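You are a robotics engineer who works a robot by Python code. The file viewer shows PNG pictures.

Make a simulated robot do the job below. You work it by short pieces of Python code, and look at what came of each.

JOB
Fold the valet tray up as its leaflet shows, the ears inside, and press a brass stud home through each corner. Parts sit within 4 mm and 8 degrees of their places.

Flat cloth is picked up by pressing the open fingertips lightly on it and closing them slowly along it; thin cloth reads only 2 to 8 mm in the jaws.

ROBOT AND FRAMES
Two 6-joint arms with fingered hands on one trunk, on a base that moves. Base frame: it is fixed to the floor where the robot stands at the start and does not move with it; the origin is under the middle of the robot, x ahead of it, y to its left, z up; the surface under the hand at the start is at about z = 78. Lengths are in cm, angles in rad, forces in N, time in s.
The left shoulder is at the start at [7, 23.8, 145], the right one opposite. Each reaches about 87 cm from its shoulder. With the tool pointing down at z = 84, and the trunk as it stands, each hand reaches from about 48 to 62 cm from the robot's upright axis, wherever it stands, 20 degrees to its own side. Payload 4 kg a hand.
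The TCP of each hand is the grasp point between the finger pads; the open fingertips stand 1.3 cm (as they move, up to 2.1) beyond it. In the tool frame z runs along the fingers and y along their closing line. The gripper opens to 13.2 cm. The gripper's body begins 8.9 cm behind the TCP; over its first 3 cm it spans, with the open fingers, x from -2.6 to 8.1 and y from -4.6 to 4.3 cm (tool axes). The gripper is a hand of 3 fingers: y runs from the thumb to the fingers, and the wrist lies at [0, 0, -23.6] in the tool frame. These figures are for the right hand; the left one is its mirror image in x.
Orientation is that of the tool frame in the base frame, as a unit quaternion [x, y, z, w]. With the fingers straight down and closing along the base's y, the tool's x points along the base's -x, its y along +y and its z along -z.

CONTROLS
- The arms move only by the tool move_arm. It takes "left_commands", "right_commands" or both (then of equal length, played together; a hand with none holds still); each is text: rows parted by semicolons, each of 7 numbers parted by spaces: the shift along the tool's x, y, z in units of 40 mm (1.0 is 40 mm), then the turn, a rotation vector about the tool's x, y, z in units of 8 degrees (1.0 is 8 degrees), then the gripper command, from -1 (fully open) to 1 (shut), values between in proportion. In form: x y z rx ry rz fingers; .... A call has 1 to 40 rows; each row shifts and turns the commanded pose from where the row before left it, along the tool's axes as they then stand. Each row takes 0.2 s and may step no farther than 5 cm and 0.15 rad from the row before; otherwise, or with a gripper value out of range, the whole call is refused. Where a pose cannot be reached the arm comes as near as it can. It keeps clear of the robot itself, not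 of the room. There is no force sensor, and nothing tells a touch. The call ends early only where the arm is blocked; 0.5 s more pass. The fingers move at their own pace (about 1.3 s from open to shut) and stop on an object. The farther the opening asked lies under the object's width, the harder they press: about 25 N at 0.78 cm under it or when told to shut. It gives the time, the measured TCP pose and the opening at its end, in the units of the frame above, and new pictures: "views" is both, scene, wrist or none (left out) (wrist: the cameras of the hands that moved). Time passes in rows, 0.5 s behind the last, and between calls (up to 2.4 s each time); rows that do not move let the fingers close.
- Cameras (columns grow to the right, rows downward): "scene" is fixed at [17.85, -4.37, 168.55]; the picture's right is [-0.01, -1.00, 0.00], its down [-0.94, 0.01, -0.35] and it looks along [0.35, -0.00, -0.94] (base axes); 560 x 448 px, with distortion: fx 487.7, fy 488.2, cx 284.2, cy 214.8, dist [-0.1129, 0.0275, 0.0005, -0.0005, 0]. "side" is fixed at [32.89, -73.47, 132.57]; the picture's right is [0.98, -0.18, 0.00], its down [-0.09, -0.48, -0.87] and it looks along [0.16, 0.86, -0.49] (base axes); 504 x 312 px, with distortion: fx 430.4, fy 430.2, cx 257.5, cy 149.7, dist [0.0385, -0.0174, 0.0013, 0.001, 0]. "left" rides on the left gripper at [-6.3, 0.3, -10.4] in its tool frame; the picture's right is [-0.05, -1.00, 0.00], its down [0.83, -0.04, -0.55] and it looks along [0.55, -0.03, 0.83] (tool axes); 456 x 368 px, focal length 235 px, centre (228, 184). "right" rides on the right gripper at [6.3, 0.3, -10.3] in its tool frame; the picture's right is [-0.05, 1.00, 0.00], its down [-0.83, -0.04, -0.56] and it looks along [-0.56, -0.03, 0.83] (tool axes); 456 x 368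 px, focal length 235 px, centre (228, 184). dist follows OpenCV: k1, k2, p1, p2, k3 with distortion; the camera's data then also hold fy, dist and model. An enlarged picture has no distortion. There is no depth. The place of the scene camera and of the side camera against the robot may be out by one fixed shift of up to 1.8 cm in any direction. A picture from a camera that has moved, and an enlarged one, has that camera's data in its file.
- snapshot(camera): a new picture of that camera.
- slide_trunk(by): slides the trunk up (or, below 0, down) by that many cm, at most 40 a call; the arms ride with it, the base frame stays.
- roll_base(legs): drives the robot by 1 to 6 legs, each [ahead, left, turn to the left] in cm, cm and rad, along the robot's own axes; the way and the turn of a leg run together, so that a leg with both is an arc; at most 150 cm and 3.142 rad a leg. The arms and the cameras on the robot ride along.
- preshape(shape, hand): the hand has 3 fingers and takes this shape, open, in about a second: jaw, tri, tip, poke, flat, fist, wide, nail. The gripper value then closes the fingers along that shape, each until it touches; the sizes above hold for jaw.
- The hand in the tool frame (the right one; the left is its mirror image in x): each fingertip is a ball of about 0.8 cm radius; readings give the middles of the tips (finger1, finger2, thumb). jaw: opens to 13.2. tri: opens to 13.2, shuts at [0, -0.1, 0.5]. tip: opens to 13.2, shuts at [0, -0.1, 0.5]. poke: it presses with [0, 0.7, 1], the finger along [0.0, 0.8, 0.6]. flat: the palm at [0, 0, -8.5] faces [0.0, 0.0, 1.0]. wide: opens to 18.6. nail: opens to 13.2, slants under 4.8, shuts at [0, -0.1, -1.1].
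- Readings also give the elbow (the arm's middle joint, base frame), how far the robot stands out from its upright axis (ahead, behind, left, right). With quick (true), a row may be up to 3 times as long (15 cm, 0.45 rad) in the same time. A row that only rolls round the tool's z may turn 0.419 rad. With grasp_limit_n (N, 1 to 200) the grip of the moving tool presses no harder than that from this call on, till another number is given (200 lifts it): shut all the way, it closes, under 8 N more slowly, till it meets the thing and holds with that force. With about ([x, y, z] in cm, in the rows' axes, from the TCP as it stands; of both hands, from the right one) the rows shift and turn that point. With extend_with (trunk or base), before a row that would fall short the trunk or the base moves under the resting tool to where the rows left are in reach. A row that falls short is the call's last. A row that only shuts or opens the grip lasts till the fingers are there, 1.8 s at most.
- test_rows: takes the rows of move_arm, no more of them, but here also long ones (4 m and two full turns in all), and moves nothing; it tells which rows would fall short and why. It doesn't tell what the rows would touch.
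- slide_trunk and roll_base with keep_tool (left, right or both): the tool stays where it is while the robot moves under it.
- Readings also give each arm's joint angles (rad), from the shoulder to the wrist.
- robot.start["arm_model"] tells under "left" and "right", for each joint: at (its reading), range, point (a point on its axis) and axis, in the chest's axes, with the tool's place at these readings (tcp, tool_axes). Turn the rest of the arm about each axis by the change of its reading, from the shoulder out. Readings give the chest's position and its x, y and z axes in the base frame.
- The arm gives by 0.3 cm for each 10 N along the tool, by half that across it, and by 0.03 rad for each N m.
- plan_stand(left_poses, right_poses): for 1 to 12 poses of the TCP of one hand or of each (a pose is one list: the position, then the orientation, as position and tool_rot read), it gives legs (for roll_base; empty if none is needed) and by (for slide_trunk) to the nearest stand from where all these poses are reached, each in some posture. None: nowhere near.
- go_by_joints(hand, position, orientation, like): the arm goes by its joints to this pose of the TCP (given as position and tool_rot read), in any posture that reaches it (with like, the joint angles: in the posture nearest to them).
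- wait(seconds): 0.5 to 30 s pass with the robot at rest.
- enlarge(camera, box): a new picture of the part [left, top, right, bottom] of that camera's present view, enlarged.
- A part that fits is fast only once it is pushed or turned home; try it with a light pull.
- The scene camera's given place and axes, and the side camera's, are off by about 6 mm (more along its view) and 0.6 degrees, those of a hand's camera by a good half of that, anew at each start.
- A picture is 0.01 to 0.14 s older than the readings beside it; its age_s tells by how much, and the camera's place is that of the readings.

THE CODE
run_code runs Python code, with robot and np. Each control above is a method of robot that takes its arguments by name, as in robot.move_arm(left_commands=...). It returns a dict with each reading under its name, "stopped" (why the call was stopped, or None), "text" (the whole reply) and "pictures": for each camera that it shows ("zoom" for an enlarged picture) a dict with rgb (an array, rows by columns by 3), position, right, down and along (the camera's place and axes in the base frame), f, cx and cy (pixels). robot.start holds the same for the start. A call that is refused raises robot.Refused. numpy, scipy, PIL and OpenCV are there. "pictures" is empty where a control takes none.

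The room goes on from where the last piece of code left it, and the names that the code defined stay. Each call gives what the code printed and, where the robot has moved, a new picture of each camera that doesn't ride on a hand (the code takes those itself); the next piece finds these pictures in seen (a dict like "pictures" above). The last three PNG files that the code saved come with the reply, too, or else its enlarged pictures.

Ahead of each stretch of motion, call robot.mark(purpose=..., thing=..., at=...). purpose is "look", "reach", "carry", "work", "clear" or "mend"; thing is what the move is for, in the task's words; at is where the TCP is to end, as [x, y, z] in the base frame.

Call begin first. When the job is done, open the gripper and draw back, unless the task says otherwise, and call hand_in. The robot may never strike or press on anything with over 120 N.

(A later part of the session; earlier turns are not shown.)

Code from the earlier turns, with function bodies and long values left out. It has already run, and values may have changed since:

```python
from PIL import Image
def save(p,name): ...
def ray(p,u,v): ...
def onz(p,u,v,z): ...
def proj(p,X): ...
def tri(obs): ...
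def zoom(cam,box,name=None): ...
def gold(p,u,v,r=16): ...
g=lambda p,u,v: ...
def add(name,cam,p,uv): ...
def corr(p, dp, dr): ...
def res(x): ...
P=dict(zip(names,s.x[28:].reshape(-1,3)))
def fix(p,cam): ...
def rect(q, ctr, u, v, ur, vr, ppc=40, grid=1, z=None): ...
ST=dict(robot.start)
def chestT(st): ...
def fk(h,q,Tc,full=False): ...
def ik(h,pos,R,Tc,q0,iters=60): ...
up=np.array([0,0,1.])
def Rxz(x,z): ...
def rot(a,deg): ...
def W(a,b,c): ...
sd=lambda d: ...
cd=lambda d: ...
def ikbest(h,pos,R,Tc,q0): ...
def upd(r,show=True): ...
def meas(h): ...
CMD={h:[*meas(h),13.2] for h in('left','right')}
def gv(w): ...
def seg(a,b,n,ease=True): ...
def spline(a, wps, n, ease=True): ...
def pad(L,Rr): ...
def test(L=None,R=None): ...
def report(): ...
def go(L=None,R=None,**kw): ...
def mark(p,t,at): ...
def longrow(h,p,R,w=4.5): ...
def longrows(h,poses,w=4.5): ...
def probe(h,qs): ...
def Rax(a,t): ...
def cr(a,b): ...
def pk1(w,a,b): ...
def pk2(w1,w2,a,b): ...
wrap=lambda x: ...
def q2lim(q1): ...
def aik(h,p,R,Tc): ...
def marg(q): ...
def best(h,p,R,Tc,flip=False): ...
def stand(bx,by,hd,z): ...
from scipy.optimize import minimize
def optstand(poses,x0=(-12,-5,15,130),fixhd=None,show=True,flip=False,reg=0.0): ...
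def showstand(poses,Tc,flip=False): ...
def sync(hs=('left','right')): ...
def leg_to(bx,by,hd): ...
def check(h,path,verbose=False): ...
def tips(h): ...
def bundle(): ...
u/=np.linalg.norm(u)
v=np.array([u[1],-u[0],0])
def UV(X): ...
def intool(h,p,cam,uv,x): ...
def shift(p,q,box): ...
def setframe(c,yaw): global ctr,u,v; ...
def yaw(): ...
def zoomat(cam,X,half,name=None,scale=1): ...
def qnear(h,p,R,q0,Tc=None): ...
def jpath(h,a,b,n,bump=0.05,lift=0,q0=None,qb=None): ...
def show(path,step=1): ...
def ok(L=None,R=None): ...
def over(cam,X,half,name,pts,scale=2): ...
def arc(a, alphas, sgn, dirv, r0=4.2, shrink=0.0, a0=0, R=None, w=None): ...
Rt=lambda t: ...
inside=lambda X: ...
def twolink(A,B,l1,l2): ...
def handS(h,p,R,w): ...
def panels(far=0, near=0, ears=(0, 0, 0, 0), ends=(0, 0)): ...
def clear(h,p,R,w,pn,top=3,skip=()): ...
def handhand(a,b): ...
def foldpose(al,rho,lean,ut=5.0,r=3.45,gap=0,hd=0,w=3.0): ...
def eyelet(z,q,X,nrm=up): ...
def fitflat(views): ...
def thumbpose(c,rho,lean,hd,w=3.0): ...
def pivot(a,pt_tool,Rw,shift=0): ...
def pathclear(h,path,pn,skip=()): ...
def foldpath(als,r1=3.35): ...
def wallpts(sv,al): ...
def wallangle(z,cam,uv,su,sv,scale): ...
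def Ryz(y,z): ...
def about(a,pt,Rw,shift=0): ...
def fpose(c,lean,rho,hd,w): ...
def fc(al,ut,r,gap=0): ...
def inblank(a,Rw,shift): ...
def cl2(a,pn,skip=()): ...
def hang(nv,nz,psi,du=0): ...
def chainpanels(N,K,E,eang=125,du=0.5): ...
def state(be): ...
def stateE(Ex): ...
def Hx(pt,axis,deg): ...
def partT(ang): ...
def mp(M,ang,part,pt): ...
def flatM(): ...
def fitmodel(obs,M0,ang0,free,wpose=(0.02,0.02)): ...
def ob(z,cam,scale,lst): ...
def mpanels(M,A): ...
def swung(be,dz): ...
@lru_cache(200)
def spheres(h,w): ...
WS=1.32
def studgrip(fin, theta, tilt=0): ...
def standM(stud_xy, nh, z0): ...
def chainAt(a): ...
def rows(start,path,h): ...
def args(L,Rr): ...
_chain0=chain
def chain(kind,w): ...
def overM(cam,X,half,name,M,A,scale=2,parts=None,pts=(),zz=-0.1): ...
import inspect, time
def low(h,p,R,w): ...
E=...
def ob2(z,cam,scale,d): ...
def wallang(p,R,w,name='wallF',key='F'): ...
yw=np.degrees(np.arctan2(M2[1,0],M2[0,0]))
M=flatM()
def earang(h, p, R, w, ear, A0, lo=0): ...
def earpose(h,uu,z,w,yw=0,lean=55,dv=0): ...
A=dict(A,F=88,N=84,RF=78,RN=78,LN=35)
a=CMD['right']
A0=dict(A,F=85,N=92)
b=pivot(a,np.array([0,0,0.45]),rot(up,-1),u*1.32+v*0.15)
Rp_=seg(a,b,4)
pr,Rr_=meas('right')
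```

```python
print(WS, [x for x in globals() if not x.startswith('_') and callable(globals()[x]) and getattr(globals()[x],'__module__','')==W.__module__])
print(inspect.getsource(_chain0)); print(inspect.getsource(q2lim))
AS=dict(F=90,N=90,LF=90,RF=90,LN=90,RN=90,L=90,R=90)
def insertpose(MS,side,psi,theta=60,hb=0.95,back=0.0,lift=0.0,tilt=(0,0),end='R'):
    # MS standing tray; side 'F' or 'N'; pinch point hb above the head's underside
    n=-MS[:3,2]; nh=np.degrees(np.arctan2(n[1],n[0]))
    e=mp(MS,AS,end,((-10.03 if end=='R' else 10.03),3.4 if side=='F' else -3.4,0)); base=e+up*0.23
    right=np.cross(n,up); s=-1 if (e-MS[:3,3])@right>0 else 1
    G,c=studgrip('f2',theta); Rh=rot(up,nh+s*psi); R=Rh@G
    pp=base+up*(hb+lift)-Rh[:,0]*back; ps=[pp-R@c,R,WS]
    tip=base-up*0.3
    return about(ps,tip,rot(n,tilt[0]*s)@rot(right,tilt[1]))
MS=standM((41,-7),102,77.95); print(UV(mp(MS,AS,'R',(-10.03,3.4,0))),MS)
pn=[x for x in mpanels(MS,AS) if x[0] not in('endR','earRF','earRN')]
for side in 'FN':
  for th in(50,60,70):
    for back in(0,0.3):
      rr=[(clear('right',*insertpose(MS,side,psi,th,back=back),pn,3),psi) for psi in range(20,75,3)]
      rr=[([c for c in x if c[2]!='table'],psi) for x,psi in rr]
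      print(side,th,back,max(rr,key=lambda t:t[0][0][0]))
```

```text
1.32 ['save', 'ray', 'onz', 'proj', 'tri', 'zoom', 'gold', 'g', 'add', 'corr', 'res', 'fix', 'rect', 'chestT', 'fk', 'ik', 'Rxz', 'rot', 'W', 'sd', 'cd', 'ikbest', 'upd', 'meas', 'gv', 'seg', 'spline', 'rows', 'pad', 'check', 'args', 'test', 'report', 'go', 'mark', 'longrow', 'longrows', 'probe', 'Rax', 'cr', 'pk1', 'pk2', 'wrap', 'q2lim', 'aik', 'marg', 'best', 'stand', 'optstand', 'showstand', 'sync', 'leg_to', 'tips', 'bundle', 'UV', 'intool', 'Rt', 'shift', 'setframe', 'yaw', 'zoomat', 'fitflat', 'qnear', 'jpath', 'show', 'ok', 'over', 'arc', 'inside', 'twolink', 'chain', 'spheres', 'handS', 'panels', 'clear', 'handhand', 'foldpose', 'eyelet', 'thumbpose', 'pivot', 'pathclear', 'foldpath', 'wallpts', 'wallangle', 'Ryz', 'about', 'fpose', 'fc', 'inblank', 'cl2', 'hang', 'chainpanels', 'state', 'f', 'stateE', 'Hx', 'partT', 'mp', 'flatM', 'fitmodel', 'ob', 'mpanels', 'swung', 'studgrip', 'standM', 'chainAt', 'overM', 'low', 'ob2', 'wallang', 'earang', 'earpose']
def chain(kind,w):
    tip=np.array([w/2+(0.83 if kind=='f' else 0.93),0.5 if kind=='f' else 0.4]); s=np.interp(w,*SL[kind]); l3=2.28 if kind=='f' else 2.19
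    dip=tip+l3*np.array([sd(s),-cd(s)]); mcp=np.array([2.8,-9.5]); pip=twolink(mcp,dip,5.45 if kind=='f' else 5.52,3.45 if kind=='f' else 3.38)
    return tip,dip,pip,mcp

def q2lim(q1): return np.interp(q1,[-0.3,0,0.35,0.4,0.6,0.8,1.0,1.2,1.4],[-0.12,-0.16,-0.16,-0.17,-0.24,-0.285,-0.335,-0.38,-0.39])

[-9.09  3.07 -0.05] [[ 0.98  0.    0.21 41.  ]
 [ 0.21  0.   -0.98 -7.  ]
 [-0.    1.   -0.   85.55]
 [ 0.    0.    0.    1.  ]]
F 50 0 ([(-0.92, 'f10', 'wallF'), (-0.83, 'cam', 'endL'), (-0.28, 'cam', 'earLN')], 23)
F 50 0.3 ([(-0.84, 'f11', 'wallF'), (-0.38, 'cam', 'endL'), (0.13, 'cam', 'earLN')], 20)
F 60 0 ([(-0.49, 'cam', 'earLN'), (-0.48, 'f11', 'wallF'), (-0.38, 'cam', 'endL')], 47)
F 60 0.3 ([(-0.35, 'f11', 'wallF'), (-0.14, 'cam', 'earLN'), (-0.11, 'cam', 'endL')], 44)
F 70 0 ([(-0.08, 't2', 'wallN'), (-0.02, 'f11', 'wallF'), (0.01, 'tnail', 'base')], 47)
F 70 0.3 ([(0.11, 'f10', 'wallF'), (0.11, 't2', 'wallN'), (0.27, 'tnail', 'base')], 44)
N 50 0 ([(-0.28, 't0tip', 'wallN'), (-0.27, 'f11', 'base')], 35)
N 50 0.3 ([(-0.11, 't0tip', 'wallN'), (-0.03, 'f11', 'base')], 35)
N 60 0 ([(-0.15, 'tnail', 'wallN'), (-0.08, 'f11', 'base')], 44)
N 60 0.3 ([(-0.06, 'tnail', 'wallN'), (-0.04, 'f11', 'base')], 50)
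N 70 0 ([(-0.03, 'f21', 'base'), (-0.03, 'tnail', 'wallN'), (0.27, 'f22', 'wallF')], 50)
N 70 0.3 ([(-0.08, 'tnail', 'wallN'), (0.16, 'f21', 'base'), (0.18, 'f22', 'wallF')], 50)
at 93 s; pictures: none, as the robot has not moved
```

```python
def clear_all(h,ps,pn,ztab=77.95):
    X,r,N=handS(h,*ps); res={}
    for nm,o,e1,l1,e2,l2 in pn:
        D=X-o; a=np.clip(D@e1,0,l1); b=np.clip(D@e2,0,l2); d=np.linalg.norm(D-a[:,None]*e1-b[:,None]*e2,axis=1)-r-0.1
        for k in np.where(d<0.6)[0]:
            key=(N[k],nm); res[key]=min(res.get(key,9),d[k])
    d=X[:,2]-r-ztab
    for k in np.where(d<1.5)[0]:
        if N[k] in('box','wrist','palm','cam'): key=(N[k],'table'); res[key]=min(res.get(key,9),d[k])
    return sorted([(round(float(x),2),)+k for k,x in res.items()])
for side in 'FN':
  for th in(62,65,68,71,74):
    for back in(0,0.2):
      rr=[(clear_all('right',insertpose(MS,side,psi,th,back=back),pn),psi) for psi in range(30,65,2)]
      b_=max(rr,key=lambda t:t[0][0][0]); print(side,th,back,b_[1],b_[0][:5],[x for x in b_[0] if x[2]=='table'])
for th in(62,68,74):
    ps=insertpose(MS,'F',46,th); print(th,clear_all('right',ps,[x for x in mpanels(MS,AS) if x[0] in('endR','earRF')])[:5])
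```

```text
F 62 0 50 [(-0.33, 'cam', 'earLN'), (-0.3, 'f11', 'wallF'), (-0.27, 't2', 'wallN'), (-0.25, 'f10', 'wallF'), (-0.19, 'cam', 'endL')] []
F 62 0.2 48 [(-0.2, 'f11', 'wallF'), (-0.16, 't2', 'wallN'), (-0.15, 'f10', 'wallF'), (-0.13, 'cam', 'earLN'), (-0.05, 'cam', 'endL')] []
F 65 0 48 [(-0.23, 'f11', 'wallF'), (-0.18, 'f10', 'wallF'), (-0.15, 't2', 'wallN'), (-0.1, 'cam', 'wallN'), (-0.06, 'f1nail', 'wallF')] []
F 65 0.2 46 [(-0.13, 'f11', 'wallF'), (-0.09, 'f10', 'wallF'), (-0.01, 't2', 'wallN'), (0.1, 'f1nail', 'wallF'), (0.13, 'cam', 'wallN')] []
F 68 0 46 [(-0.16, 'f11', 'wallF'), (-0.12, 'f10', 'wallF'), (0.02, 'f20', 'wallF'), (0.02, 't2', 'wallN'), (0.02, 'tnail', 'base')] [(1.07, 'box', 'table')]
F 68 0.2 46 [(-0.05, 't2', 'wallN'), (0.02, 'f10', 'wallF'), (0.02, 'f11', 'wallF'), (0.16, 'tnail', 'base'), (0.17, 'f20', 'wallF')] [(1.07, 'box', 'table')]
F 71 0 46 [(-0.01, 'f10', 'wallF'), (-0.01, 'f11', 'wallF'), (-0.01, 't2', 'wallN'), (0.02, 'tnail', 'base'), (0.03, 'f20', 'wallF')] [(0.32, 'box', 'table')]
F 71 0.2 44 [(0.08, 'f10', 'wallF'), (0.09, 'f11', 'wallF'), (0.11, 'f20', 'wallF'), (0.14, 'f2nail', 'wallF'), (0.15, 't2', 'wallN')] [(0.32, 'box', 'table')]
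F 74 0 34 [(-0.44, 'box', 'table'), (-0.39, 'f20', 'wallF'), (-0.34, 'f11', 'wallF'), (-0.21, 'f10', 'wallF'), (-0.13, 'f20tip', 'wallF')] [(-0.44, 'box', 'table')]
F 74 0.2 30 [(-0.44, 'box', 'table'), (-0.39, 'f20', 'wallF'), (-0.34, 'f11', 'wallF'), (-0.2, 'f10', 'wallF'), (-0.16, 'f2nail', 'wallF')] [(-0.44, 'box', 'table')]
N 62 0 48 [(-0.11, 'f11', 'base'), (-0.07, 'tnail', 'wallN'), (-0.04, 'f21', 'base'), (-0.02, 't0tip', 'wallN'), (0.01, 'f10', 'base')] []
N 62 0.2 44 [(-0.08, 'tnail', 'wallN'), (0.03, 't0tip', 'wallN'), (0.15, 'f11', 'base'), (0.16, 't0', 'wallN'), (0.23, 'f10', 'base')] []
N 65 0 48 [(-0.07, 'tnail', 'wallN'), (-0.02, 't0tip', 'wallN'), (0.0, 'f21', 'base'), (0.01, 'f11', 'base'), (0.11, 'f10', 'base')] []
N 65 0.2 44 [(-0.08, 'tnail', 'wallN'), (0.03, 't0tip', 'wallN'), (0.17, 't0', 'wallN'), (0.27, 'f11', 'base'), (0.34, 'f10', 'base')] []
N 68 0 50 [(-0.06, 'f21', 'base'), (-0.03, 'tnail', 'wallN'), (0.02, 't0tip', 'wallN'), (0.06, 'f11', 'base'), (0.06, 'f20', 'base')] [(1.07, 'box', 'table')]
N 68 0.2 44 [(-0.07, 'tnail', 'wallN'), (0.03, 't0tip', 'wallN'), (0.17, 't0', 'wallN'), (0.39, 'f11', 'base'), (0.4, 'f21', 'base')] [(1.07, 'box', 'table')]
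N 71 0 50 [(-0.03, 'tnail', 'wallN'), (-0.02, 'f21', 'base'), (0.02, 't0tip', 'wallN'), (0.08, 'f20', 'base'), (0.16, 'f11', 'base')] [(0.32, 'box', 'table')]
N 71 0.2 44 [(-0.07, 'tnail', 'wallN'), (0.03, 't0tip', 'wallN'), (0.18, 't0', 'wallN'), (0.32, 'box', 'table'), (0.44, 'f21', 'base')] [(0.32, 'box', 'table')]
N 74 0 30 [(-0.44, 'box', 'table'), (-0.36, 't0', 'wallN'), (-0.36, 't0tip', 'wallN'), (-0.11, 'tnail', 'wallN'), (0.47, 't1', 'wallN')] [(-0.44, 'box', 'table')]
N 74 0.2 30 [(-0.44, 'box', 'table'), (-0.26, 't0', 'wallN'), (-0.26, 't0tip', 'wallN'), (-0.01, 'tnail', 'wallN')] [(-0.44, 'box', 'table')]
62 [(-0.12, 'tnail', 'earRF'), (0.01, 'f2nail', 'earRF'), (0.06, 't0tip', 'earRF'), (0.11, 'tnail', 'endR'), (0.15, 'f20tip', 'earRF')]
68 [(-0.05, 'tnail', 'earRF'), (0.06, 't0tip', 'earRF'), (0.09, 'f2nail', 'earRF'), (0.15, 'f20tip', 'earRF'), (0.16, 't0', 'earRF')]
74 [(-0.44, 'box', 'table'), (0.04, 'tnail', 'earRF'), (0.06, 't0tip', 'earRF'), (0.12, 't0', 'earRF'), (0.15, 'f20tip', 'earRF')]
at 93 s; pictures: none, as the robot has not moved
```

```python
def holdpose(MS,lean=60,w=6.0,hd=0,d=2.2,dv=0.0,dz=0.0):
    n=-MS[:3,2]; top=MS[:3,3]+up*7.6-n*d+MS[:3,0]*dv+up*(0.8+dz)
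    R=rot(up,hd)@Ryz(up,-n*sd(lean)-up*cd(lean)); b=np.array([0,w/2+0.83,0.5]); return [top-R@b,R,w]
def rackpose(k,hd,theta=67,hb=0.95,back=0.2,lift=0):
    G,c=studgrip('f2',theta); Rh=rot(up,hd); R=Rh@G
    pp=np.array([*P[k][:2],ZRACK+hb+lift])-Rh[:,0]*back; return [pp-R@c,R,WS]
ZRACK=79.28
def posesD(tx,ty,nh,rh,lh,lean=60,ks=('S1','S2','S3','S4')):
    MS=standM((tx,ty),nh,77.95); out=[]
    ps=holdpose(MS,lean,6,lh); out.append(('left','hold',ps[0],ps[1]))
    for side,psi,th in(('F',46,68),('N',45,65)):
        ps=insertpose(MS,side,psi,th,back=0.2); out.append(('right','ins'+side,ps[0],ps[1]))
    for k in ks:
        ps=rackpose(k,rh); out.append(('right',k,ps[0],ps[1]))
    return out
def costD(x,ks=('S1','S4'),fixed={}):
    bx,by,hd,z,tx,ty,nh,rh,lh=x; Tc=stand(bx,by,hd,z)
    ms=np.array([best(h,p,R,Tc)[1] for h,nm,p,R in posesD(tx,ty,nh,rh,lh,ks=ks)])
    pen=max(0,z-149)*0.1+max(0,abs(lh)-25)*0.05+max(0,tx-47)*0.1+max(0,8-inside(np.array([tx,ty,0])))*0.1+max(0,ty-2)*0.05+max(0,-14-ty)*0.05+max(0,inside(np.array([bx,by,0]))+30)*0.1
    return np.log(np.exp(-20*ms).sum())/20+pen+0.002*np.hypot(bx+9.87,by+16)+0.001*abs(hd-29.2)+0.001*abs(nh-102)+0.001*np.hypot(tx-41.5,ty+7.7)
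def nm(f,x0,step,n=1500):
    x0=np.array(x0,float); r=minimize(f,x0,method='Nelder-Mead',options=dict(initial_simplex=np.array([x0]+[x0+s*e for s,e in zip(step,np.eye(len(x0)))]),xatol=0.1,fatol=0.001,maxfev=n)); return r.x,r.fun
t0=time.time()
for x0 in([-9.9,-16,29,130,41.5,-7,102,70,0],[-5,-15,20,125,42,-5,95,60,10]):
    x,fv=nm(costD,x0,[4,4,6,-6,3,3,6,10,10]); print(x,fv,time.time()-t0); showstand(posesD(*x[4:]),stand(*x[:4]))
```

```text
[ -8.96 -23.88  34.28 127.33  42.23  -2.04 100.37  68.87  -0.57] -0.1429749978985868 0.8099541664123535
   left  hold             0.23 [ 0.93 -0.26  0.43  0.86 -1.64 -1.82]
   right insF             0.27 [-0.17 -0.07  1.63  0.76 -0.42  0.28]
   right insN             0.20 [ 0.73  0.14  0.4   1.08 -1.78 -0.99]
   right S1               0.60 [ 0.45  0.34  0.8   1.6  -0.78 -0.38]
   right S2               0.60 [ 0.42  0.41  0.8   1.68 -0.83 -0.41]
   right S3               0.57 [ 0.41  0.48  0.77  1.77 -0.87 -0.47]
   right S4               0.51 [ 0.41  0.54  0.71  1.85 -0.93 -0.53]
[ -5.48 -10.22  16.54 122.39  46.98  -0.12  98.54  44.56  -5.81] -0.011409022119407045 1.832918405532837
   left  hold             0.15 [ 0.59 -0.2   1.21  0.91 -1.83 -1.44]
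   right insF             0.16 [-0.13 -0.1   1.74  0.82 -0.74  0.16]
   right insN             0.07 [ 0.9   0.02  0.27  0.9  -1.91 -1.05]
   right S1               0.49 [ 0.23  0.15  1.36  0.96 -0.64  0.28]
   right S2               0.50 [ 0.22  0.24  1.35  1.09 -0.65  0.23]
   right S3               0.50 [ 0.22  0.33  1.32  1.23 -0.65  0.17]
   right S4               0.51 [ 0.22  0.42  1.27  1.38 -0.66  0.09]
at 93 s; pictures: none, as the robot has not moved
```

```python
def pinchT(wall='F',uu=1.0,zz=2.3,lean=0):
    # tool pose in the tray frame (x=v,y=u,z=up), pinching a long wall from above
    T=np.eye(4); T[:3,:3]=Rxz([0,1,0],[0,sd(lean),-cd(lean)]); T[:3,3]=np.array([5.5 if wall=='F' else -5.5,uu,zz])-T[:3,:3]@[0,0,0.45]; return T
def pitchM(xy,nh,ang,z0=77.95):
    n=np.array([cd(nh),sd(nh),0]); vv=np.cross(n,up); Mx=np.eye(4); Mx[:3,:3]=rot(vv,ang)@np.stack([vv,n,up],1)
    Mx[:3,3]=np.array([xy[0],xy[1],z0+0.1])-Mx[:3,:3]@[0,-7.5,-0.1]; return Mx
def Tp(T,w): return [T[:3,3].copy(),T[:3,:3].copy(),w]
print(pitchM((41,-7),102,90))
C0=W(-7.5,0,0)[:2]; N0=yw+90
def posesP(tx,ty,nh,wall,uu,lean):
    out=[]
    for s,ang in((0,0),(0.3,45),(1,90)):
        T=pitchM(C0*(1-s)+np.array([tx,ty])*s,N0*(1-s)+nh*s,ang)@pinchT(wall,uu,2.3,lean); out.append(('right','pitch%d'%ang,T[:3,3],T[:3,:3]))
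    for uu_ in(10,8):
        ps=earpose('left',uu_,2.55,5,5); out.append(('left','ear',ps[0],ps[1]))
    return out
def costP(x,wall,uu,lean,ks=('S1','S4')):
    bx,by,hd,z,tx,ty,nh,rh,lh=x; Tc=stand(bx,by,hd,z)
    ms=np.array([best(h,p,R,Tc)[1] for h,nm_,p,R in posesD(tx,ty,nh,rh,lh,ks=ks)+posesP(tx,ty,nh,wall,uu,lean)])
    pen=max(0,z-149)*0.1+max(0,abs(lh)-25)*0.05+max(0,tx-46)*0.1+max(0,8-inside(np.array([tx,ty,0])))*0.1+max(0,ty-8)*0.05+max(0,inside(np.array([bx,by,0]))+30)*0.1
    return np.log(np.exp(-20*ms).sum())/20+pen+0.002*np.hypot(bx+9.87,by+16)+0.001*abs(hd-29.2)+0.001*abs(nh-102)+0.001*np.hypot(tx-41.5,ty+7.7)
for wall,uu,lean in(('F',1,0),('N',1,0),('F',3,8)):
    x,fv=nm(lambda x:costP(x,wall,uu,lean),[-9.9,-16,31,130,41.5,4,100,60,0],[4,4,6,-6,3,3,6,10,10],2500); print(wall,uu,lean,x,fv); showstand(posesD(*x[4:],ks=('S1','S4'))+posesP(*x[4:7],wall,uu,lean),stand(*x[:4]))
```

```text
[[ 0.98  0.    0.21 41.02]
 [ 0.21 -0.   -0.98 -7.1 ]
 [-0.    1.   -0.   85.55]
 [ 0.    0.    0.    1.  ]]
F 1 0 [-11.82 -16.21  32.61 125.86  40.31   4.84 100.25  60.28  -1.79] -0.11440260625313368
   left  hold             0.26 [ 0.94 -0.25  0.47  0.87 -1.66 -1.79]
   right insF             0.28 [-0.15 -0.07  1.66  0.73 -0.47  0.31]
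   right insN             0.18 [ 0.77  0.13  0.38  1.06 -1.8  -0.98]
   right S1               0.56 [ 0.37  0.43  0.92  1.63 -0.71 -0.26]
   right S4               0.52 [ 0.38  0.62  0.72  1.93 -0.87 -0.49]
   right pitch0           0.19 [ 0.56 -0.18  1.22 -0.15 -1.78  0.42]
   right pitch45          0.46 [ 0.35  0.22  1.48  0.95 -1.52  0.43]
   right pitch90          0.63 [ 0.38  0.25  0.89  1.88 -1.35 -0.29]
   left  ear              0.26 [ 0.81 -0.17  0.46  0.83 -1.5  -0.3 ]
   left  ear              0.32 [ 0.77 -0.2   0.52  0.81 -1.5  -0.27]
N 1 0 [-15.66  -9.82  32.29 124.29  39.98   6.46  98.83  55.89   1.6 ] 0.09044615478643592
   left  hold             0.06 [ 1.06 -0.33  0.26  0.89 -1.51 -1.78]
   right insF             0.33 [-0.15  0.1   1.7   0.78 -0.48  0.44]
   right insN             0.12 [ 0.82  0.22  0.32  1.08 -1.86 -1.03]
   right S1               0.57 [ 0.42  0.53  0.82  1.73 -0.72 -0.3 ]
   right S4               0.11 [ 0.62  0.67  0.31  1.95 -0.99 -0.66]
   right pitch0           -0.01 [ 0.23 -0.16  1.76 -0.17 -1.99  0.32]
   right pitch45          0.53 [ 0.03  0.46  1.88  1.15 -1.45  0.58]
   right pitch90          0.76 [-0.02  0.37  1.41  2.   -1.22 -0.17]
   left  ear              0.06 [ 0.93 -0.28  0.26  0.82 -1.36 -0.29]
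   left  ear              0.01 [ 0.9  -0.31  0.29  0.8  -1.34 -0.26]
F 3 8 [-11.51 -16.41  32.81 125.64  42.56   4.55  95.65  58.59   6.68] -0.133344795863174
   left  hold             0.24 [ 0.96 -0.26  0.44  0.88 -1.59 -1.76]
   right insF             0.26 [-0.13 -0.08  1.65  0.58 -0.42  0.47]
   right insN             0.21 [ 0.76  0.16  0.41  1.11 -1.77 -0.93]
   right S1               0.51 [ 0.33  0.43  0.99  1.59 -0.66 -0.19]
   right S4               0.62 [ 0.31  0.63  0.82  1.93 -0.81 -0.43]
   right pitch0           0.23 [ 0.53 -0.16  1.27 -0.01 -1.75  0.44]
   right pitch45          0.55 [ 0.33  0.25  1.46  1.09 -1.43  0.41]
   right pitch90          0.64 [ 0.38  0.25  0.84  2.05 -1.34 -0.37]
   left  ear              0.31 [ 0.79 -0.16  0.51  0.83 -1.52 -0.29]
   left  ear              0.31 [ 0.75 -0.2   0.56  0.81 -1.52 -0.26]
at 93 s; pictures: none, as the robot has not moved
```

```python
for wall,uu,lean in(('F',1,0),('F',2,5),('F',3,8)):
    f_=lambda y:costP(np.r_[-9.87,-15.99,29.2,y],wall,uu,lean)
    y,fv=nm(f_,[126,41.5,4,100,60,0],[-6,3,3,6,10,10],2500); x=np.r_[-9.87,-15.99,29.2,y]; print(wall,uu,lean,x,fv); showstand(posesD(*x[4:],ks=('S1','S4'))+posesP(*x[4:7],wall,uu,lean),stand(*x[:4]))
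print('now'); showstand(posesP(41,4,100,'F',2,5),chestT(ST))
```

```text
F 1 0 [ -9.87 -15.99  29.2  128.71  38.53   4.33 102.     6.99  -3.08] 0.19989694849346443
   left  hold             0.20 [ 0.64 -0.2   0.93  0.88 -1.78 -1.68]
   right insF             -0.06 [-0.2  -0.15  1.6   0.9  -0.48  0.01]
   right insN             0.02 [ 0.8   0.05  0.22  0.97 -1.74 -1.09]
   right S1               0.31 [ 0.27 -0.02  1.11 -1.04 -0.46  2.33]
   right S4               0.25 [ 0.15  0.23  1.24 -0.68 -0.4   2.2 ]
   right pitch0           -0.18 [ 0.53 -0.26  1.15 -0.22 -1.69  0.41]
   right pitch45          0.47 [ 0.32  0.11  1.45  0.86 -1.51  0.34]
   right pitch90          0.58 [ 0.37  0.17  0.82  1.8  -1.4  -0.37]
   left  ear              0.44 [ 0.64 -0.1   0.69  0.87 -1.54 -0.27]
   left  ear              0.44 [ 0.61 -0.13  0.72  0.84 -1.53 -0.25]
F 2 5 [ -9.87 -15.99  29.2  128.2   38.69   3.39 103.61  64.71 -17.14] 0.15529858537444513
   left  hold             0.18 [ 0.95 -0.22  0.38  0.84 -1.76 -1.95]
   right insF             0.09 [-0.2  -0.11  1.62  0.93 -0.51  0.02]
   right insN             0.07 [ 0.79  0.06  0.27  0.96 -1.79 -1.09]
   right S1               0.53 [ 0.47  0.36  0.73  1.66 -0.82 -0.46]
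   right S4               0.21 [ 0.57  0.53  0.41  1.86 -1.03 -0.7 ]
   right pitch0           -0.14 [ 0.51 -0.24  1.2  -0.13 -1.69  0.4 ]
   right pitch45          0.49 [ 0.31  0.14  1.44  0.97 -1.49  0.32]
   right pitch90          0.49 [ 0.42  0.18  0.73  1.88 -1.49 -0.42]
   left  ear              0.42 [ 0.63 -0.1   0.72  0.86 -1.56 -0.26]
   left  ear              0.42 [ 0.6  -0.14  0.75  0.84 -1.55 -0.23]
F 3 8 [ -9.87 -15.99  29.2  127.58  38.91   2.11 105.84  11.6  -20.57] 0.15036228782565345
   left  hold             0.13 [ 0.98 -0.24  0.33  0.83 -1.75 -1.96]
   right insF             0.31 [-0.2  -0.06  1.65  0.98 -0.56  0.03]
   right insN             0.08 [ 0.8   0.08  0.28  0.94 -1.83 -1.11]
   right S1               0.27 [ 0.24  0.01  1.2  -0.81 -0.42  2.1 ]
   right S4               0.21 [ 0.12  0.28  1.3  -0.45 -0.36  1.99]
   right pitch0           -0.14 [ 0.51 -0.24  1.22 -0.08 -1.68  0.4 ]
   right pitch45          0.50 [ 0.31  0.15  1.45  1.03 -1.48  0.31]
   right pitch90          0.42 [ 0.45  0.19  0.68  1.92 -1.56 -0.43]
   left  ear              0.40 [ 0.62 -0.1   0.76  0.86 -1.58 -0.23]
   left  ear              0.40 [ 0.59 -0.14  0.79  0.84 -1.56 -0.21]
now
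   right pitch0           -0.02 [ 0.53 -0.22  0.98 -0.11 -1.49  0.42]
   right pitch45          0.62 [ 0.34  0.12  1.23  0.97 -1.36  0.17]
   right pitch90          -1.09 None
   left  ear              -0.70 None
   left  ear              -0.61 None
at 93 s; pictures: none, as the robot has not moved
```

```python
a=CMD['right']; b=[a[0]-u*2.8+up*1.2,a[1],a[2]]
Rp_=spline(a,[[a[0]-u*1.5+up*0.2,a[1],a[2]],b],4)
if ok(None,Rp_):
    mark('clear','valet tray ears (right end)',b[0]); r=go(None,Rp_,views='none')
A=dict(A,F=85,N=92,RF=76,RN=82)
zr=overM('right',W(-7,0,1),150,'a.png',M,A,scale=2)
zc=overM('scene',W(-7,0,1),40,'c.png',M,A,scale=2)
```

```text
t 94.5 stopped None
  left [35.54, 9.45, 80.24] [0.558, 0.688, -0.221, 0.408] w 1.73 [[-1.18, 0.86, 0.49], [1.15, 0.85, 0.44], [-0.01, -2.58, 0.37]] [0.557, -0.073, 0.0, 0.625, 0.92, -1.391, -0.534]
  right [42.48, -11.13, 82.05] [0.593, 0.656, 0.311, -0.348] w 5.39 [[1.21, 3.39, 0.49], [-1.25, 3.58, 0.49], [-0.01, -3.48, 0.38]] [0.009, 0.377, 0.0, 1.353, 1.382, -1.197, 0.021]
  left meas-cmd [ 0.23 -0.1   0.65] [ 0.07 -0.95 -0.02]
  right meas-cmd [ 0.24  0.09 -0.16] [ 0.62  0.33 -0.  ]
   ["right joints allow a turn about the tool's z of: [2.967, -2.967]", 'chest position: [-9.82, -16.01, 133.96]']
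at 94 s; pictures: scene, side, a.png, c.png
```

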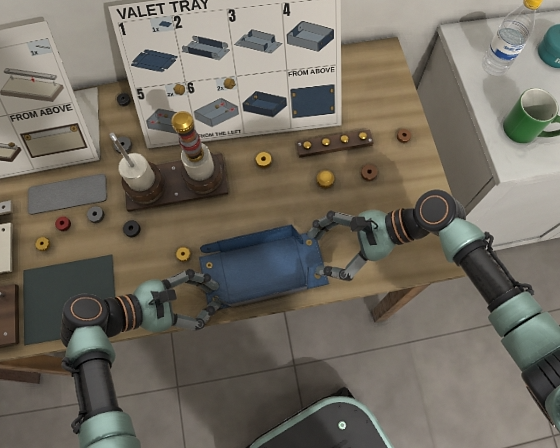

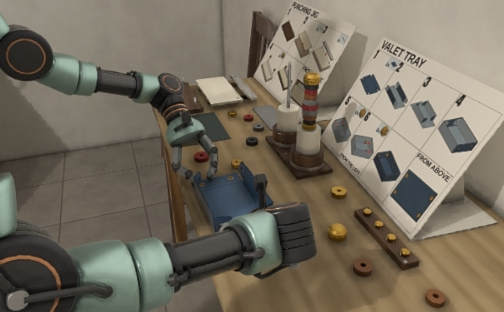

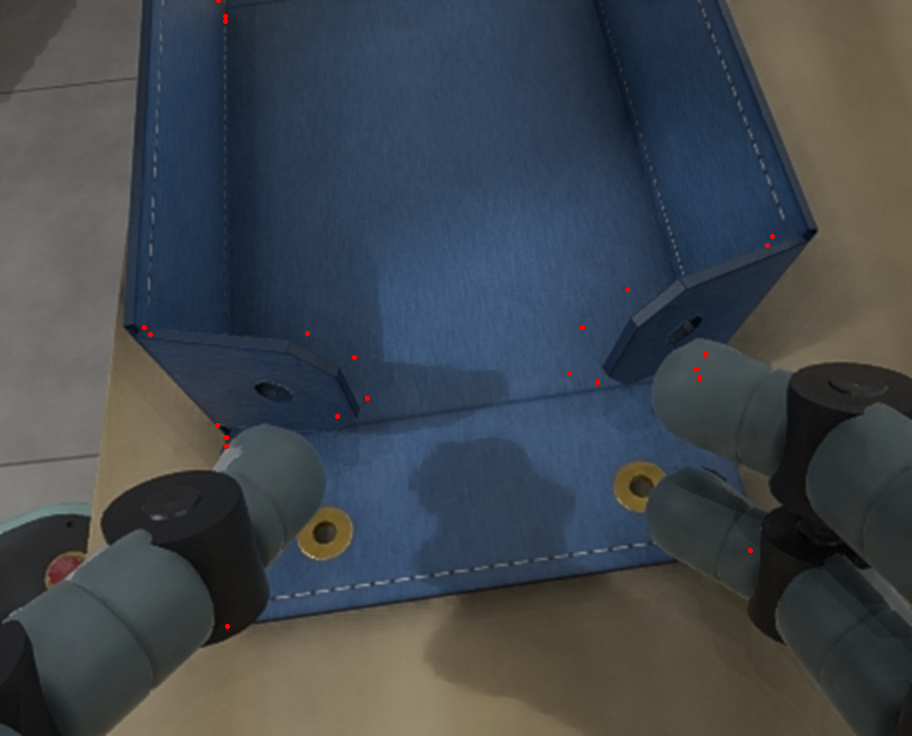

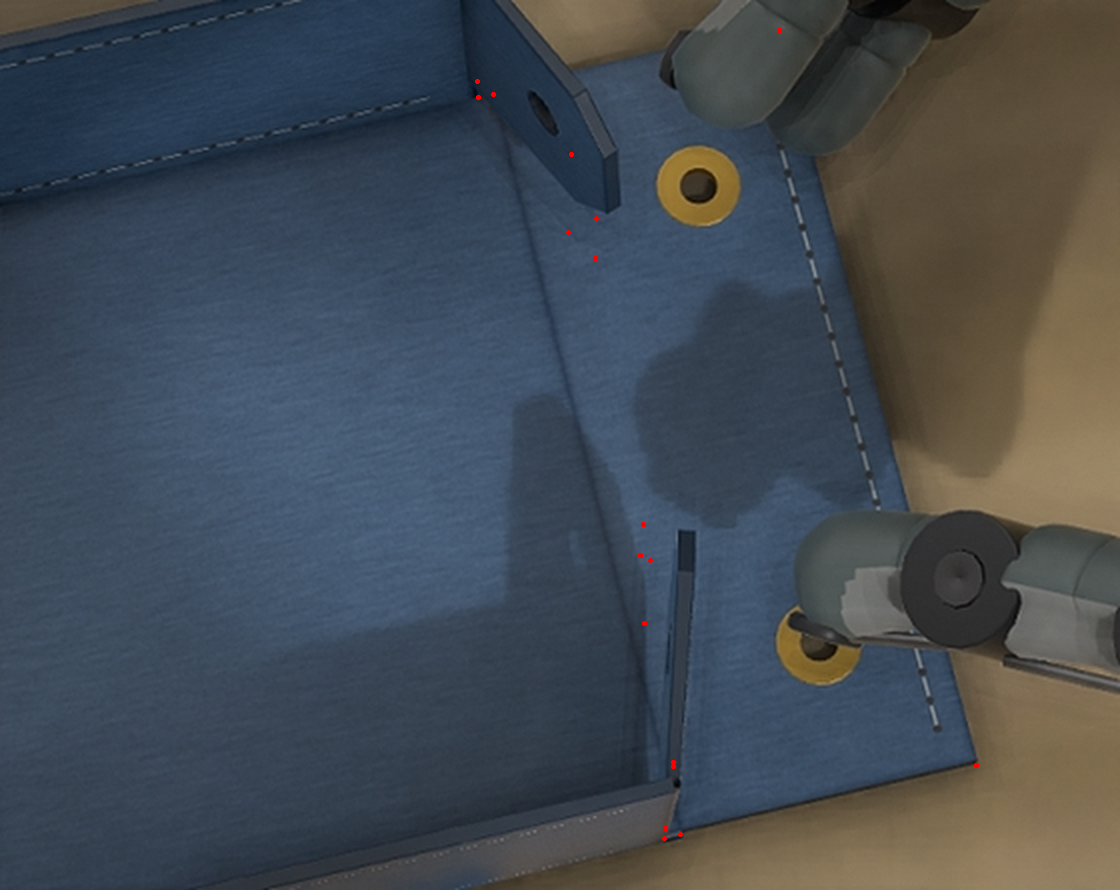

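```python
E.update({'hLF':('LF',(9.35,8.01,-0.1)),'hLN':('LN',(9.35,-8.01,-0.1)),'hRF':('RF',(-9.35,8.01,-0.1)),'hRN':('RN',(-9.35,-8.01,-0.1)),
 'tLF':('LF',(10.82,8.75,-0.1)),'tLN':('LN',(10.82,-8.75,-0.1)),'tRF':('RF',(-10.82,8.75,-0.1)),'tRN':('RN',(-10.82,-8.75,-0.1))})
obs=ob2(zr,'right',2,dict(cRN=(132,328),cRF=(812,232),hRN=(272,391),hRF=(683,329),RN=(325,532),RF=(640,486),tRN=(337,368),tRF=(634,322)))
obs+=ob2(zc,'scene',2,dict(hRF=(543,113),RF=(698,185),RN=(818,643),cRN=(677,783),tRF=(612,152),tRN=(685,571)))
M2,A2=fitmodel(obs,flatM(),A,['F','N','RF','RN'],wpose=(0.3,3)); print(M2)
zl=overM('left',W(7,0,1),228,'a.png',M,A2,scale=2)
zc=overM('scene',W(0,0,1),76,'c.png',M,A2,scale=2)
```

```text
res [0.07 0.05 0.05 0.08 0.03 0.09 0.09 0.02 0.13 0.03 0.04 0.15 0.06 0.4 ] {'F': 75.2, 'N': 86.6, 'RF': 68.7, 'RN': 73.6}
[[ 0.98 -0.21 -0.01 40.01]
 [ 0.21  0.98  0.01 -0.35]
 [ 0.01 -0.01  1.   78.06]
 [ 0.    0.    0.    1.  ]]
at 94 s; pictures: a.png, c.png
```

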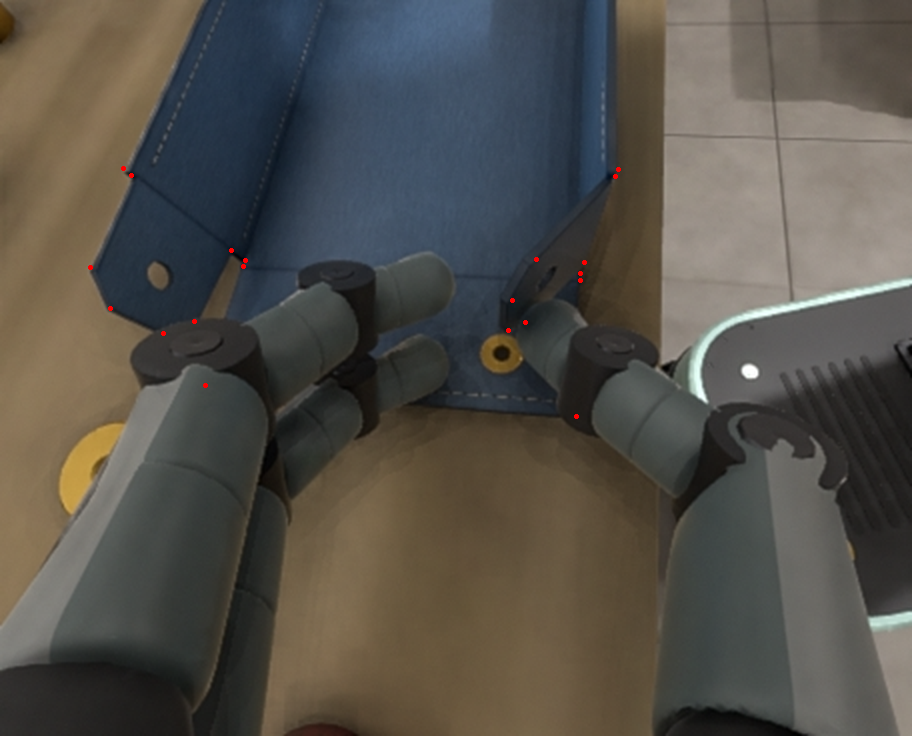

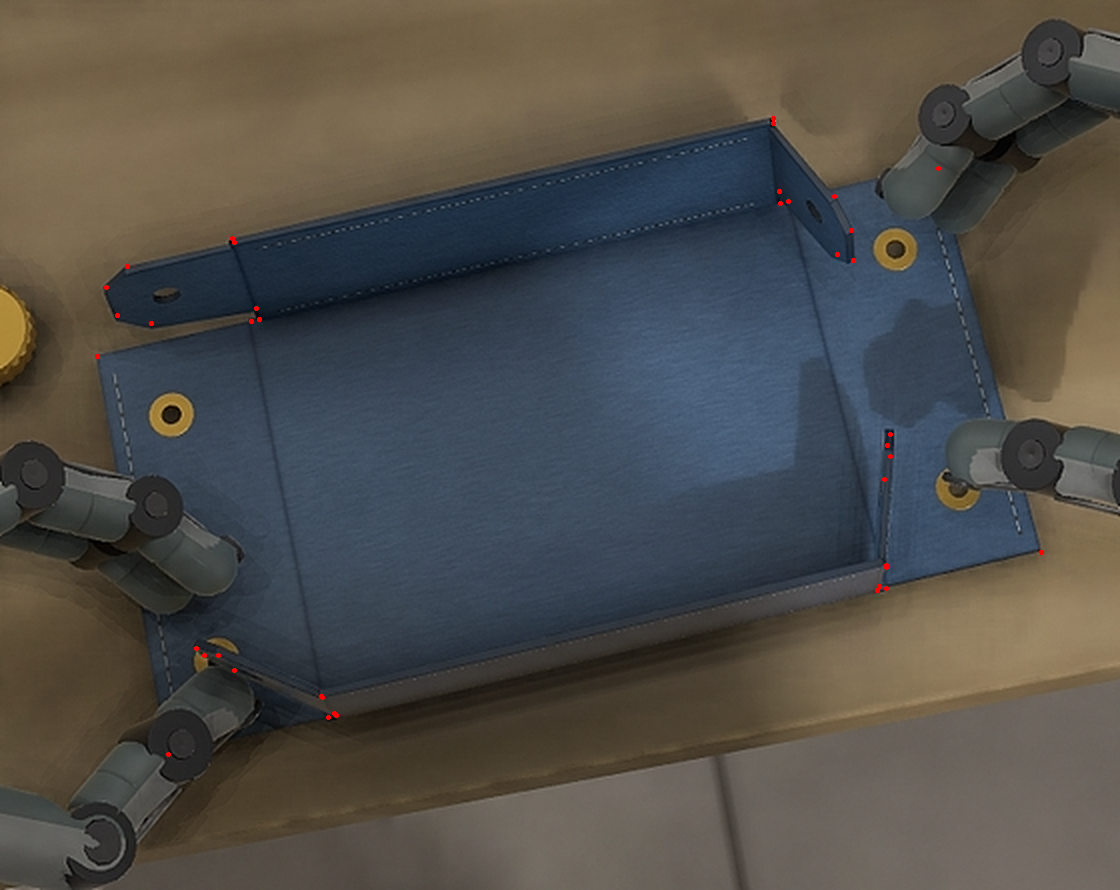

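```python
z0_=zoomat('scene',W(-5,3,2),35); robot.wait(seconds=4); z1_=zoomat('scene',W(-5,3,2),35)
a_=z0_['rgb'].astype(float).mean(2); b_=z1_['rgb'].astype(float).mean(2)
im=np.stack([a_,b_,b_],2).astype(np.uint8); Image.fromarray(im).resize((im.shape[1]*2,im.shape[0]*2),Image.LANCZOS).save('a.png')
```

```text
at 98 s; pictures: scene, side, a.png
```

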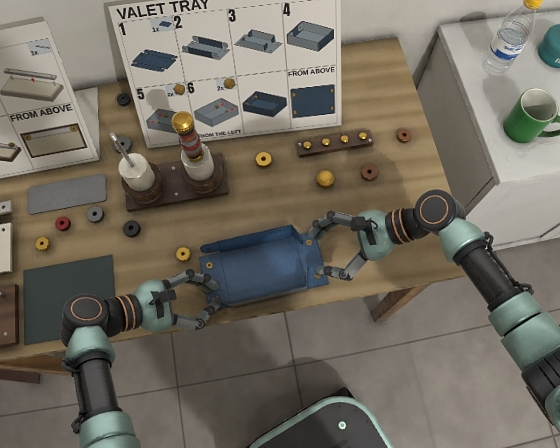

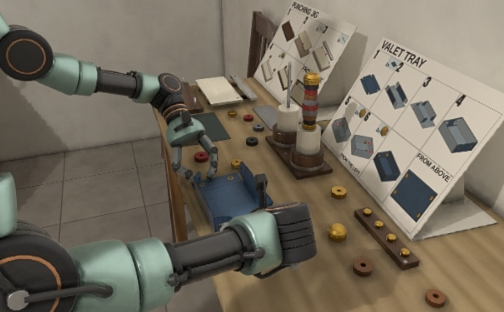

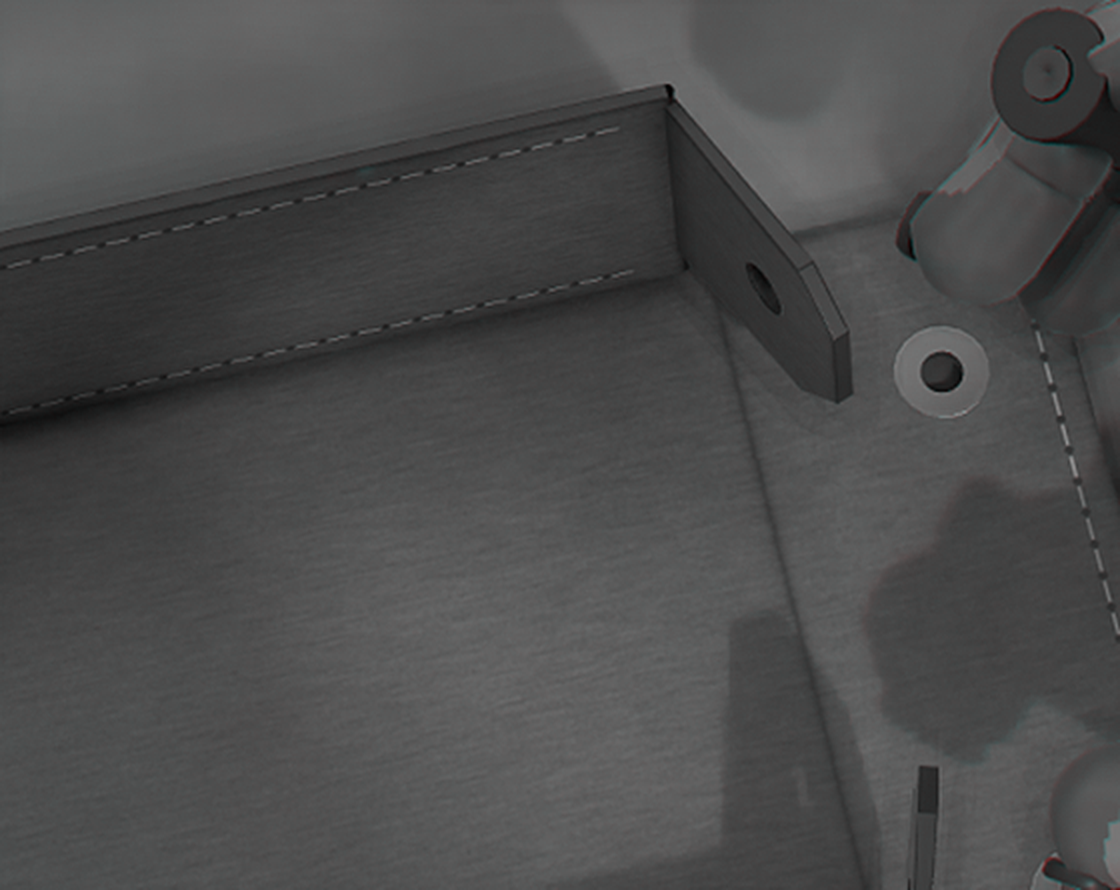

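```python
A=dict(A2); 
def extra(tx,ty,nh,lh):
    MS=standM((tx,ty),nh,77.95); out=[]
    ps=holdpose(MS,60,6,lh,d=-2.0,dz=2.0); out.append(('left','flap0',ps[0],ps[1]))
    ps=holdpose(MS,60,6,lh,d=1.5,dz=2.0); out.append(('left','flap1',ps[0],ps[1]))
    for side,psi,th in(('F',46,68),('N',45,65)):
        ps=insertpose(MS,side,psi,th,back=4,lift=2); out.append(('right','pre'+side,ps[0],ps[1]))
    T=flatM()@pinchT('F',1.5,7,3); out.append(('right','prepinch',T[:3,3],T[:3,:3]))
    ps=earpose('left',11.5,6.0,15.5,5); out.append(('left','preear',ps[0],ps[1]))
    return out
def allposes(x): return posesD(*x[4:],ks=('S1','S4'))+posesP(*x[4:7],'F',1.5,3)+extra(*x[4:7],x[8])
def costA(x):
    bx,by,hd,z,tx,ty,nh,rh,lh=x; Tc=stand(bx,by,hd,z)
    ms=np.array([best(h,p,R,Tc)[1] for h,nm_,p,R in allposes(x)])
    pen=max(0,abs(lh)-20)*0.05+max(0,tx-45)*0.1+max(0,9-inside(np.array([tx,ty,0])))*0.1+max(0,ty-6)*0.05+max(0,inside(np.array([bx,by,0]))+30)*0.1
    return np.log(np.exp(-20*ms).sum())/20+pen+0.001*np.hypot(bx+9.87,by+16)+0.0005*abs(nh-102)
XS,fv=nm(costA,[-11.8,-16.2,32.6,126,41,4.5,99,60,0],[3,3,4,-4,2,2,4,8,8],3000); XS,fv=nm(costA,XS,[2,2,3,-3,2,2,3,8,8],2000); print(XS,fv); showstand(allposes(XS),stand(*XS[:4]))
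```

```text
[-11.09 -14.86  32.95 128.07  39.73   5.6   98.77  62.75  -1.84] -0.06045339887552479
   left  hold             0.23 [ 0.92 -0.26  0.43  0.86 -1.65 -1.85]
   right insF             0.21 [-0.2  -0.08  1.63  0.79 -0.4   0.23]
   right insN             0.20 [ 0.67  0.14  0.49  1.09 -1.78 -0.96]
   right S1               0.60 [ 0.39  0.45  0.8   1.75 -0.77 -0.43]
   right S4               0.27 [ 0.47  0.61  0.47  1.97 -0.99 -0.68]
   right pitch0           0.23 [ 0.48 -0.14  1.27 -0.08 -1.74  0.42]
   right pitch45          0.54 [ 0.28  0.26  1.48  1.03 -1.44  0.38]
   right pitch90          0.62 [ 0.33  0.24  0.85  1.96 -1.36 -0.39]
   left  ear              0.20 [ 0.8  -0.18  0.4   0.83 -1.45 -0.35]
   left  ear              0.25 [ 0.76 -0.21  0.46  0.8  -1.44 -0.31]
   left  flap0            0.25 [ 0.96 -0.2   0.45  0.89 -1.73 -1.85]
   left  flap1            0.20 [ 0.88 -0.26  0.56  0.86 -1.72 -1.78]
   right preF             0.27 [-0.32 -0.05  1.79  0.75 -0.43  0.31]
   right preN             0.16 [ 0.77  0.19  0.36  1.09 -1.82 -1.01]
   right prepinch         0.10 [ 0.51 -0.15  1.38 -0.09 -1.88  0.41]
   left  preear           0.39 [ 0.71 -0.17  0.68  0.82 -1.59 -0.22]
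at 98 s; pictures: none, as the robot has not moved
```

```python
bx0,by0,h0=ST['robot x, y, heading']; Told=stand(bx0,by0,np.degrees(h0),ST['chest position'][2]); Tnew=stand(*XS[:4]); D=Told@np.linalg.inv(Tnew)
def xf(D,ps): return [D[:3,:3]@ps[0]+D[:3,3],D[:3,:3]@ps[1],ps[2]]
preR=Tp(flatM()@pinchT('F',1.2,7.5,8),4.0); preL=earpose('left',11.5,6.8,15.5,5)
bR=xf(D,preR); bL=xf(D,preL); print(UV(bR[0]),UV(bL[0]))
a=CMD['right']; Rp_=spline(a,[[a[0]+up*3+u*0.3,rot(v,-8)@a[1],4.0],bR],10)
l=CMD['left']; l1=[l[0]+u*1.6+up*1.6-v*0.2,l[1],l[2]]; l2=[l[0]+u*2.8+up*4.0,l[1]@rot([0,0,1],-3),l[2]]
L=seg(l,l1,2,False)+seg(l1,l2,2,False)+seg(l2,bL,6)
check('right',Rp_); check('left',L); pathclear('right',Rp_,mpanels(M,A)); pathclear('left',L[2:],mpanels(M,dict(A,LN=5)))
print(min(handhand(x,y) for x,y in zip(L,Rp_))); print(ok(L,Rp_))
```

```text
[-4.09  6.64 13.84] [ 6.98  1.83 12.95]
right min margin 0.11 max step 0.18 [ 0.49 -0.11  1.43  0.04 -1.87  0.43]
left min margin 0.37 max step 0.07 [ 0.72 -0.17  0.7   0.82 -1.61 -0.21]
right least clearances [((1.01, 'f1nail', 'earRF'), 0), ((1.78, 'f1nail', 'earRF'), 1), ((2.39, 'f2nail', 'earRF'), 2), ((3.22, 'f2nail', 'earRF'), 3)]
left least clearances [((0.42, 'tnail', 'earLN'), 0), ((1.25, 'tnail', 'earLN'), 1), ((3.31, 'f20tip', 'earLF'), 3), ((3.38, 'f20tip', 'earLF'), 2)]
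(8.05, 'f10tip', 'f10tip')
True
at 98 s; pictures: scene, side
```

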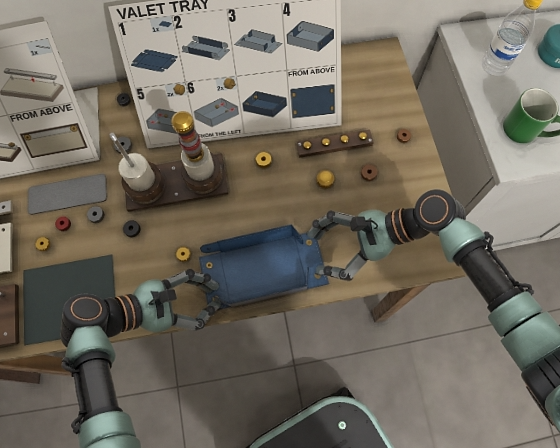

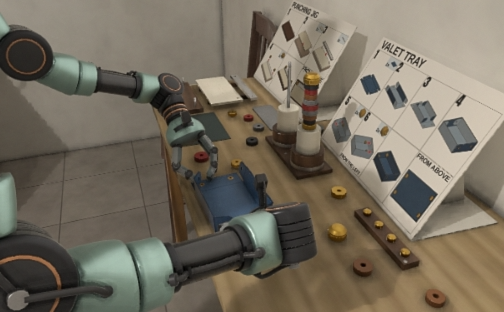

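```python
mark('reach','valet tray (far wall and left ears)',preR[0]); r=go(L,Rp_,views='none')
lg=leg_to(*XS[:3]); print(lg)
r=upd(robot.roll_base(legs=[lg]),False); print(r['stopped'],ST['robot x, y, heading'],ST['chest position'])
print(UV(tips('left')),UV(tips('right')))
r=upd(robot.slide_trunk(by=float(XS[3]-ST['chest position'][2])),True); sync(); print(ST['robot x, y, heading'],ST['chest position'])
print(UV(tips('left')),UV(tips('right')))
zl=zoom('left',[0,0,456,368]); Image.fromarray(zl['rgb']).resize((912,736),Image.LANCZOS).save('a.png')
zr=zoom('right',[0,0,456,368]); Image.fromarray(zr['rgb']).resize((912,736),Image.LANCZOS).save('b.png')
zs=overM('side',W(0,0,1),70,'c.png',M,dict(A,LN=0),scale=2)
```

```text
t 101.2 stopped None
  left [40.14, 6.49, 91.14] [0.55, 0.697, -0.285, 0.362] w 15.5 [[-1.19, 8.52, -0.22], [1.19, 8.67, -0.17], [-0.02, -8.68, -0.29]] [0.675, -0.173, 0.0, 0.784, 0.81, -1.632, -0.175]
  right [47.5, -3.03, 91.77] [0.655, 0.752, 0.049, -0.056] w 4.01 [[1.29, 2.77, 0.52], [-1.22, 2.79, 0.52], [-0.03, -2.84, 0.41]] [0.48, -0.096, 0.0, 1.447, 0.052, -1.866, 0.429]
  left meas-cmd [-0.15 -0.31 -0.01] [ 0.16 -0.02  0.34]
  right meas-cmd [ 0.21  0.01 -0.27] [ 0.53  0.06 -0.25]
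   ["left joints allow a turn about the tool's z of: [2.793, -3.142]", "right joints allow a turn about the tool's z of: [2.443, -3.316]", 'chest position: [-9.78, -15.94, 134.0]']
[-0.45776540537970867, 1.5968637446056166, 0.06607347114871032]
None [-11.16, -14.69, 0.568] [-11.03, -14.63, 134.06]
[[12.02  8.46 14.24]
 [13.35  8.5  12.26]
 [11.2  -8.73 13.26]] [[ 2.05  8.31 13.19]
 [-0.43  8.3  12.82]
 [ 0.78  2.69 13.09]]
t 103.9 stopped None
  left [37.42, 10.95, 85.27] [0.528, 0.713, -0.273, 0.371] w 15.5 [[-1.19, 8.52, -0.22], [1.19, 8.67, -0.17], [-0.02, -8.68, -0.29]] [0.675, -0.173, 0.0, 0.785, 0.81, -1.634, -0.175]
  right [45.33, 1.45, 85.84] [0.631, 0.772, 0.048, -0.058] w 4.01 [[1.29, 2.77, 0.52], [-1.22, 2.79, 0.52], [-0.03, -2.84, 0.41]] [0.478, -0.094, 0.0, 1.45, 0.054, -1.868, 0.429]
[-11.16, -14.69, 0.568] [-10.96, -14.79, 127.97]
[[11.89  8.4   8.19]
 [13.23  8.44  6.22]
 [11.09 -8.79  7.23]] [[ 2.04  8.43  7.32]
 [-0.44  8.44  6.95]
 [ 0.76  2.81  7.23]]
at 104 s; pictures: scene, side, a.png, b.png, c.png
```

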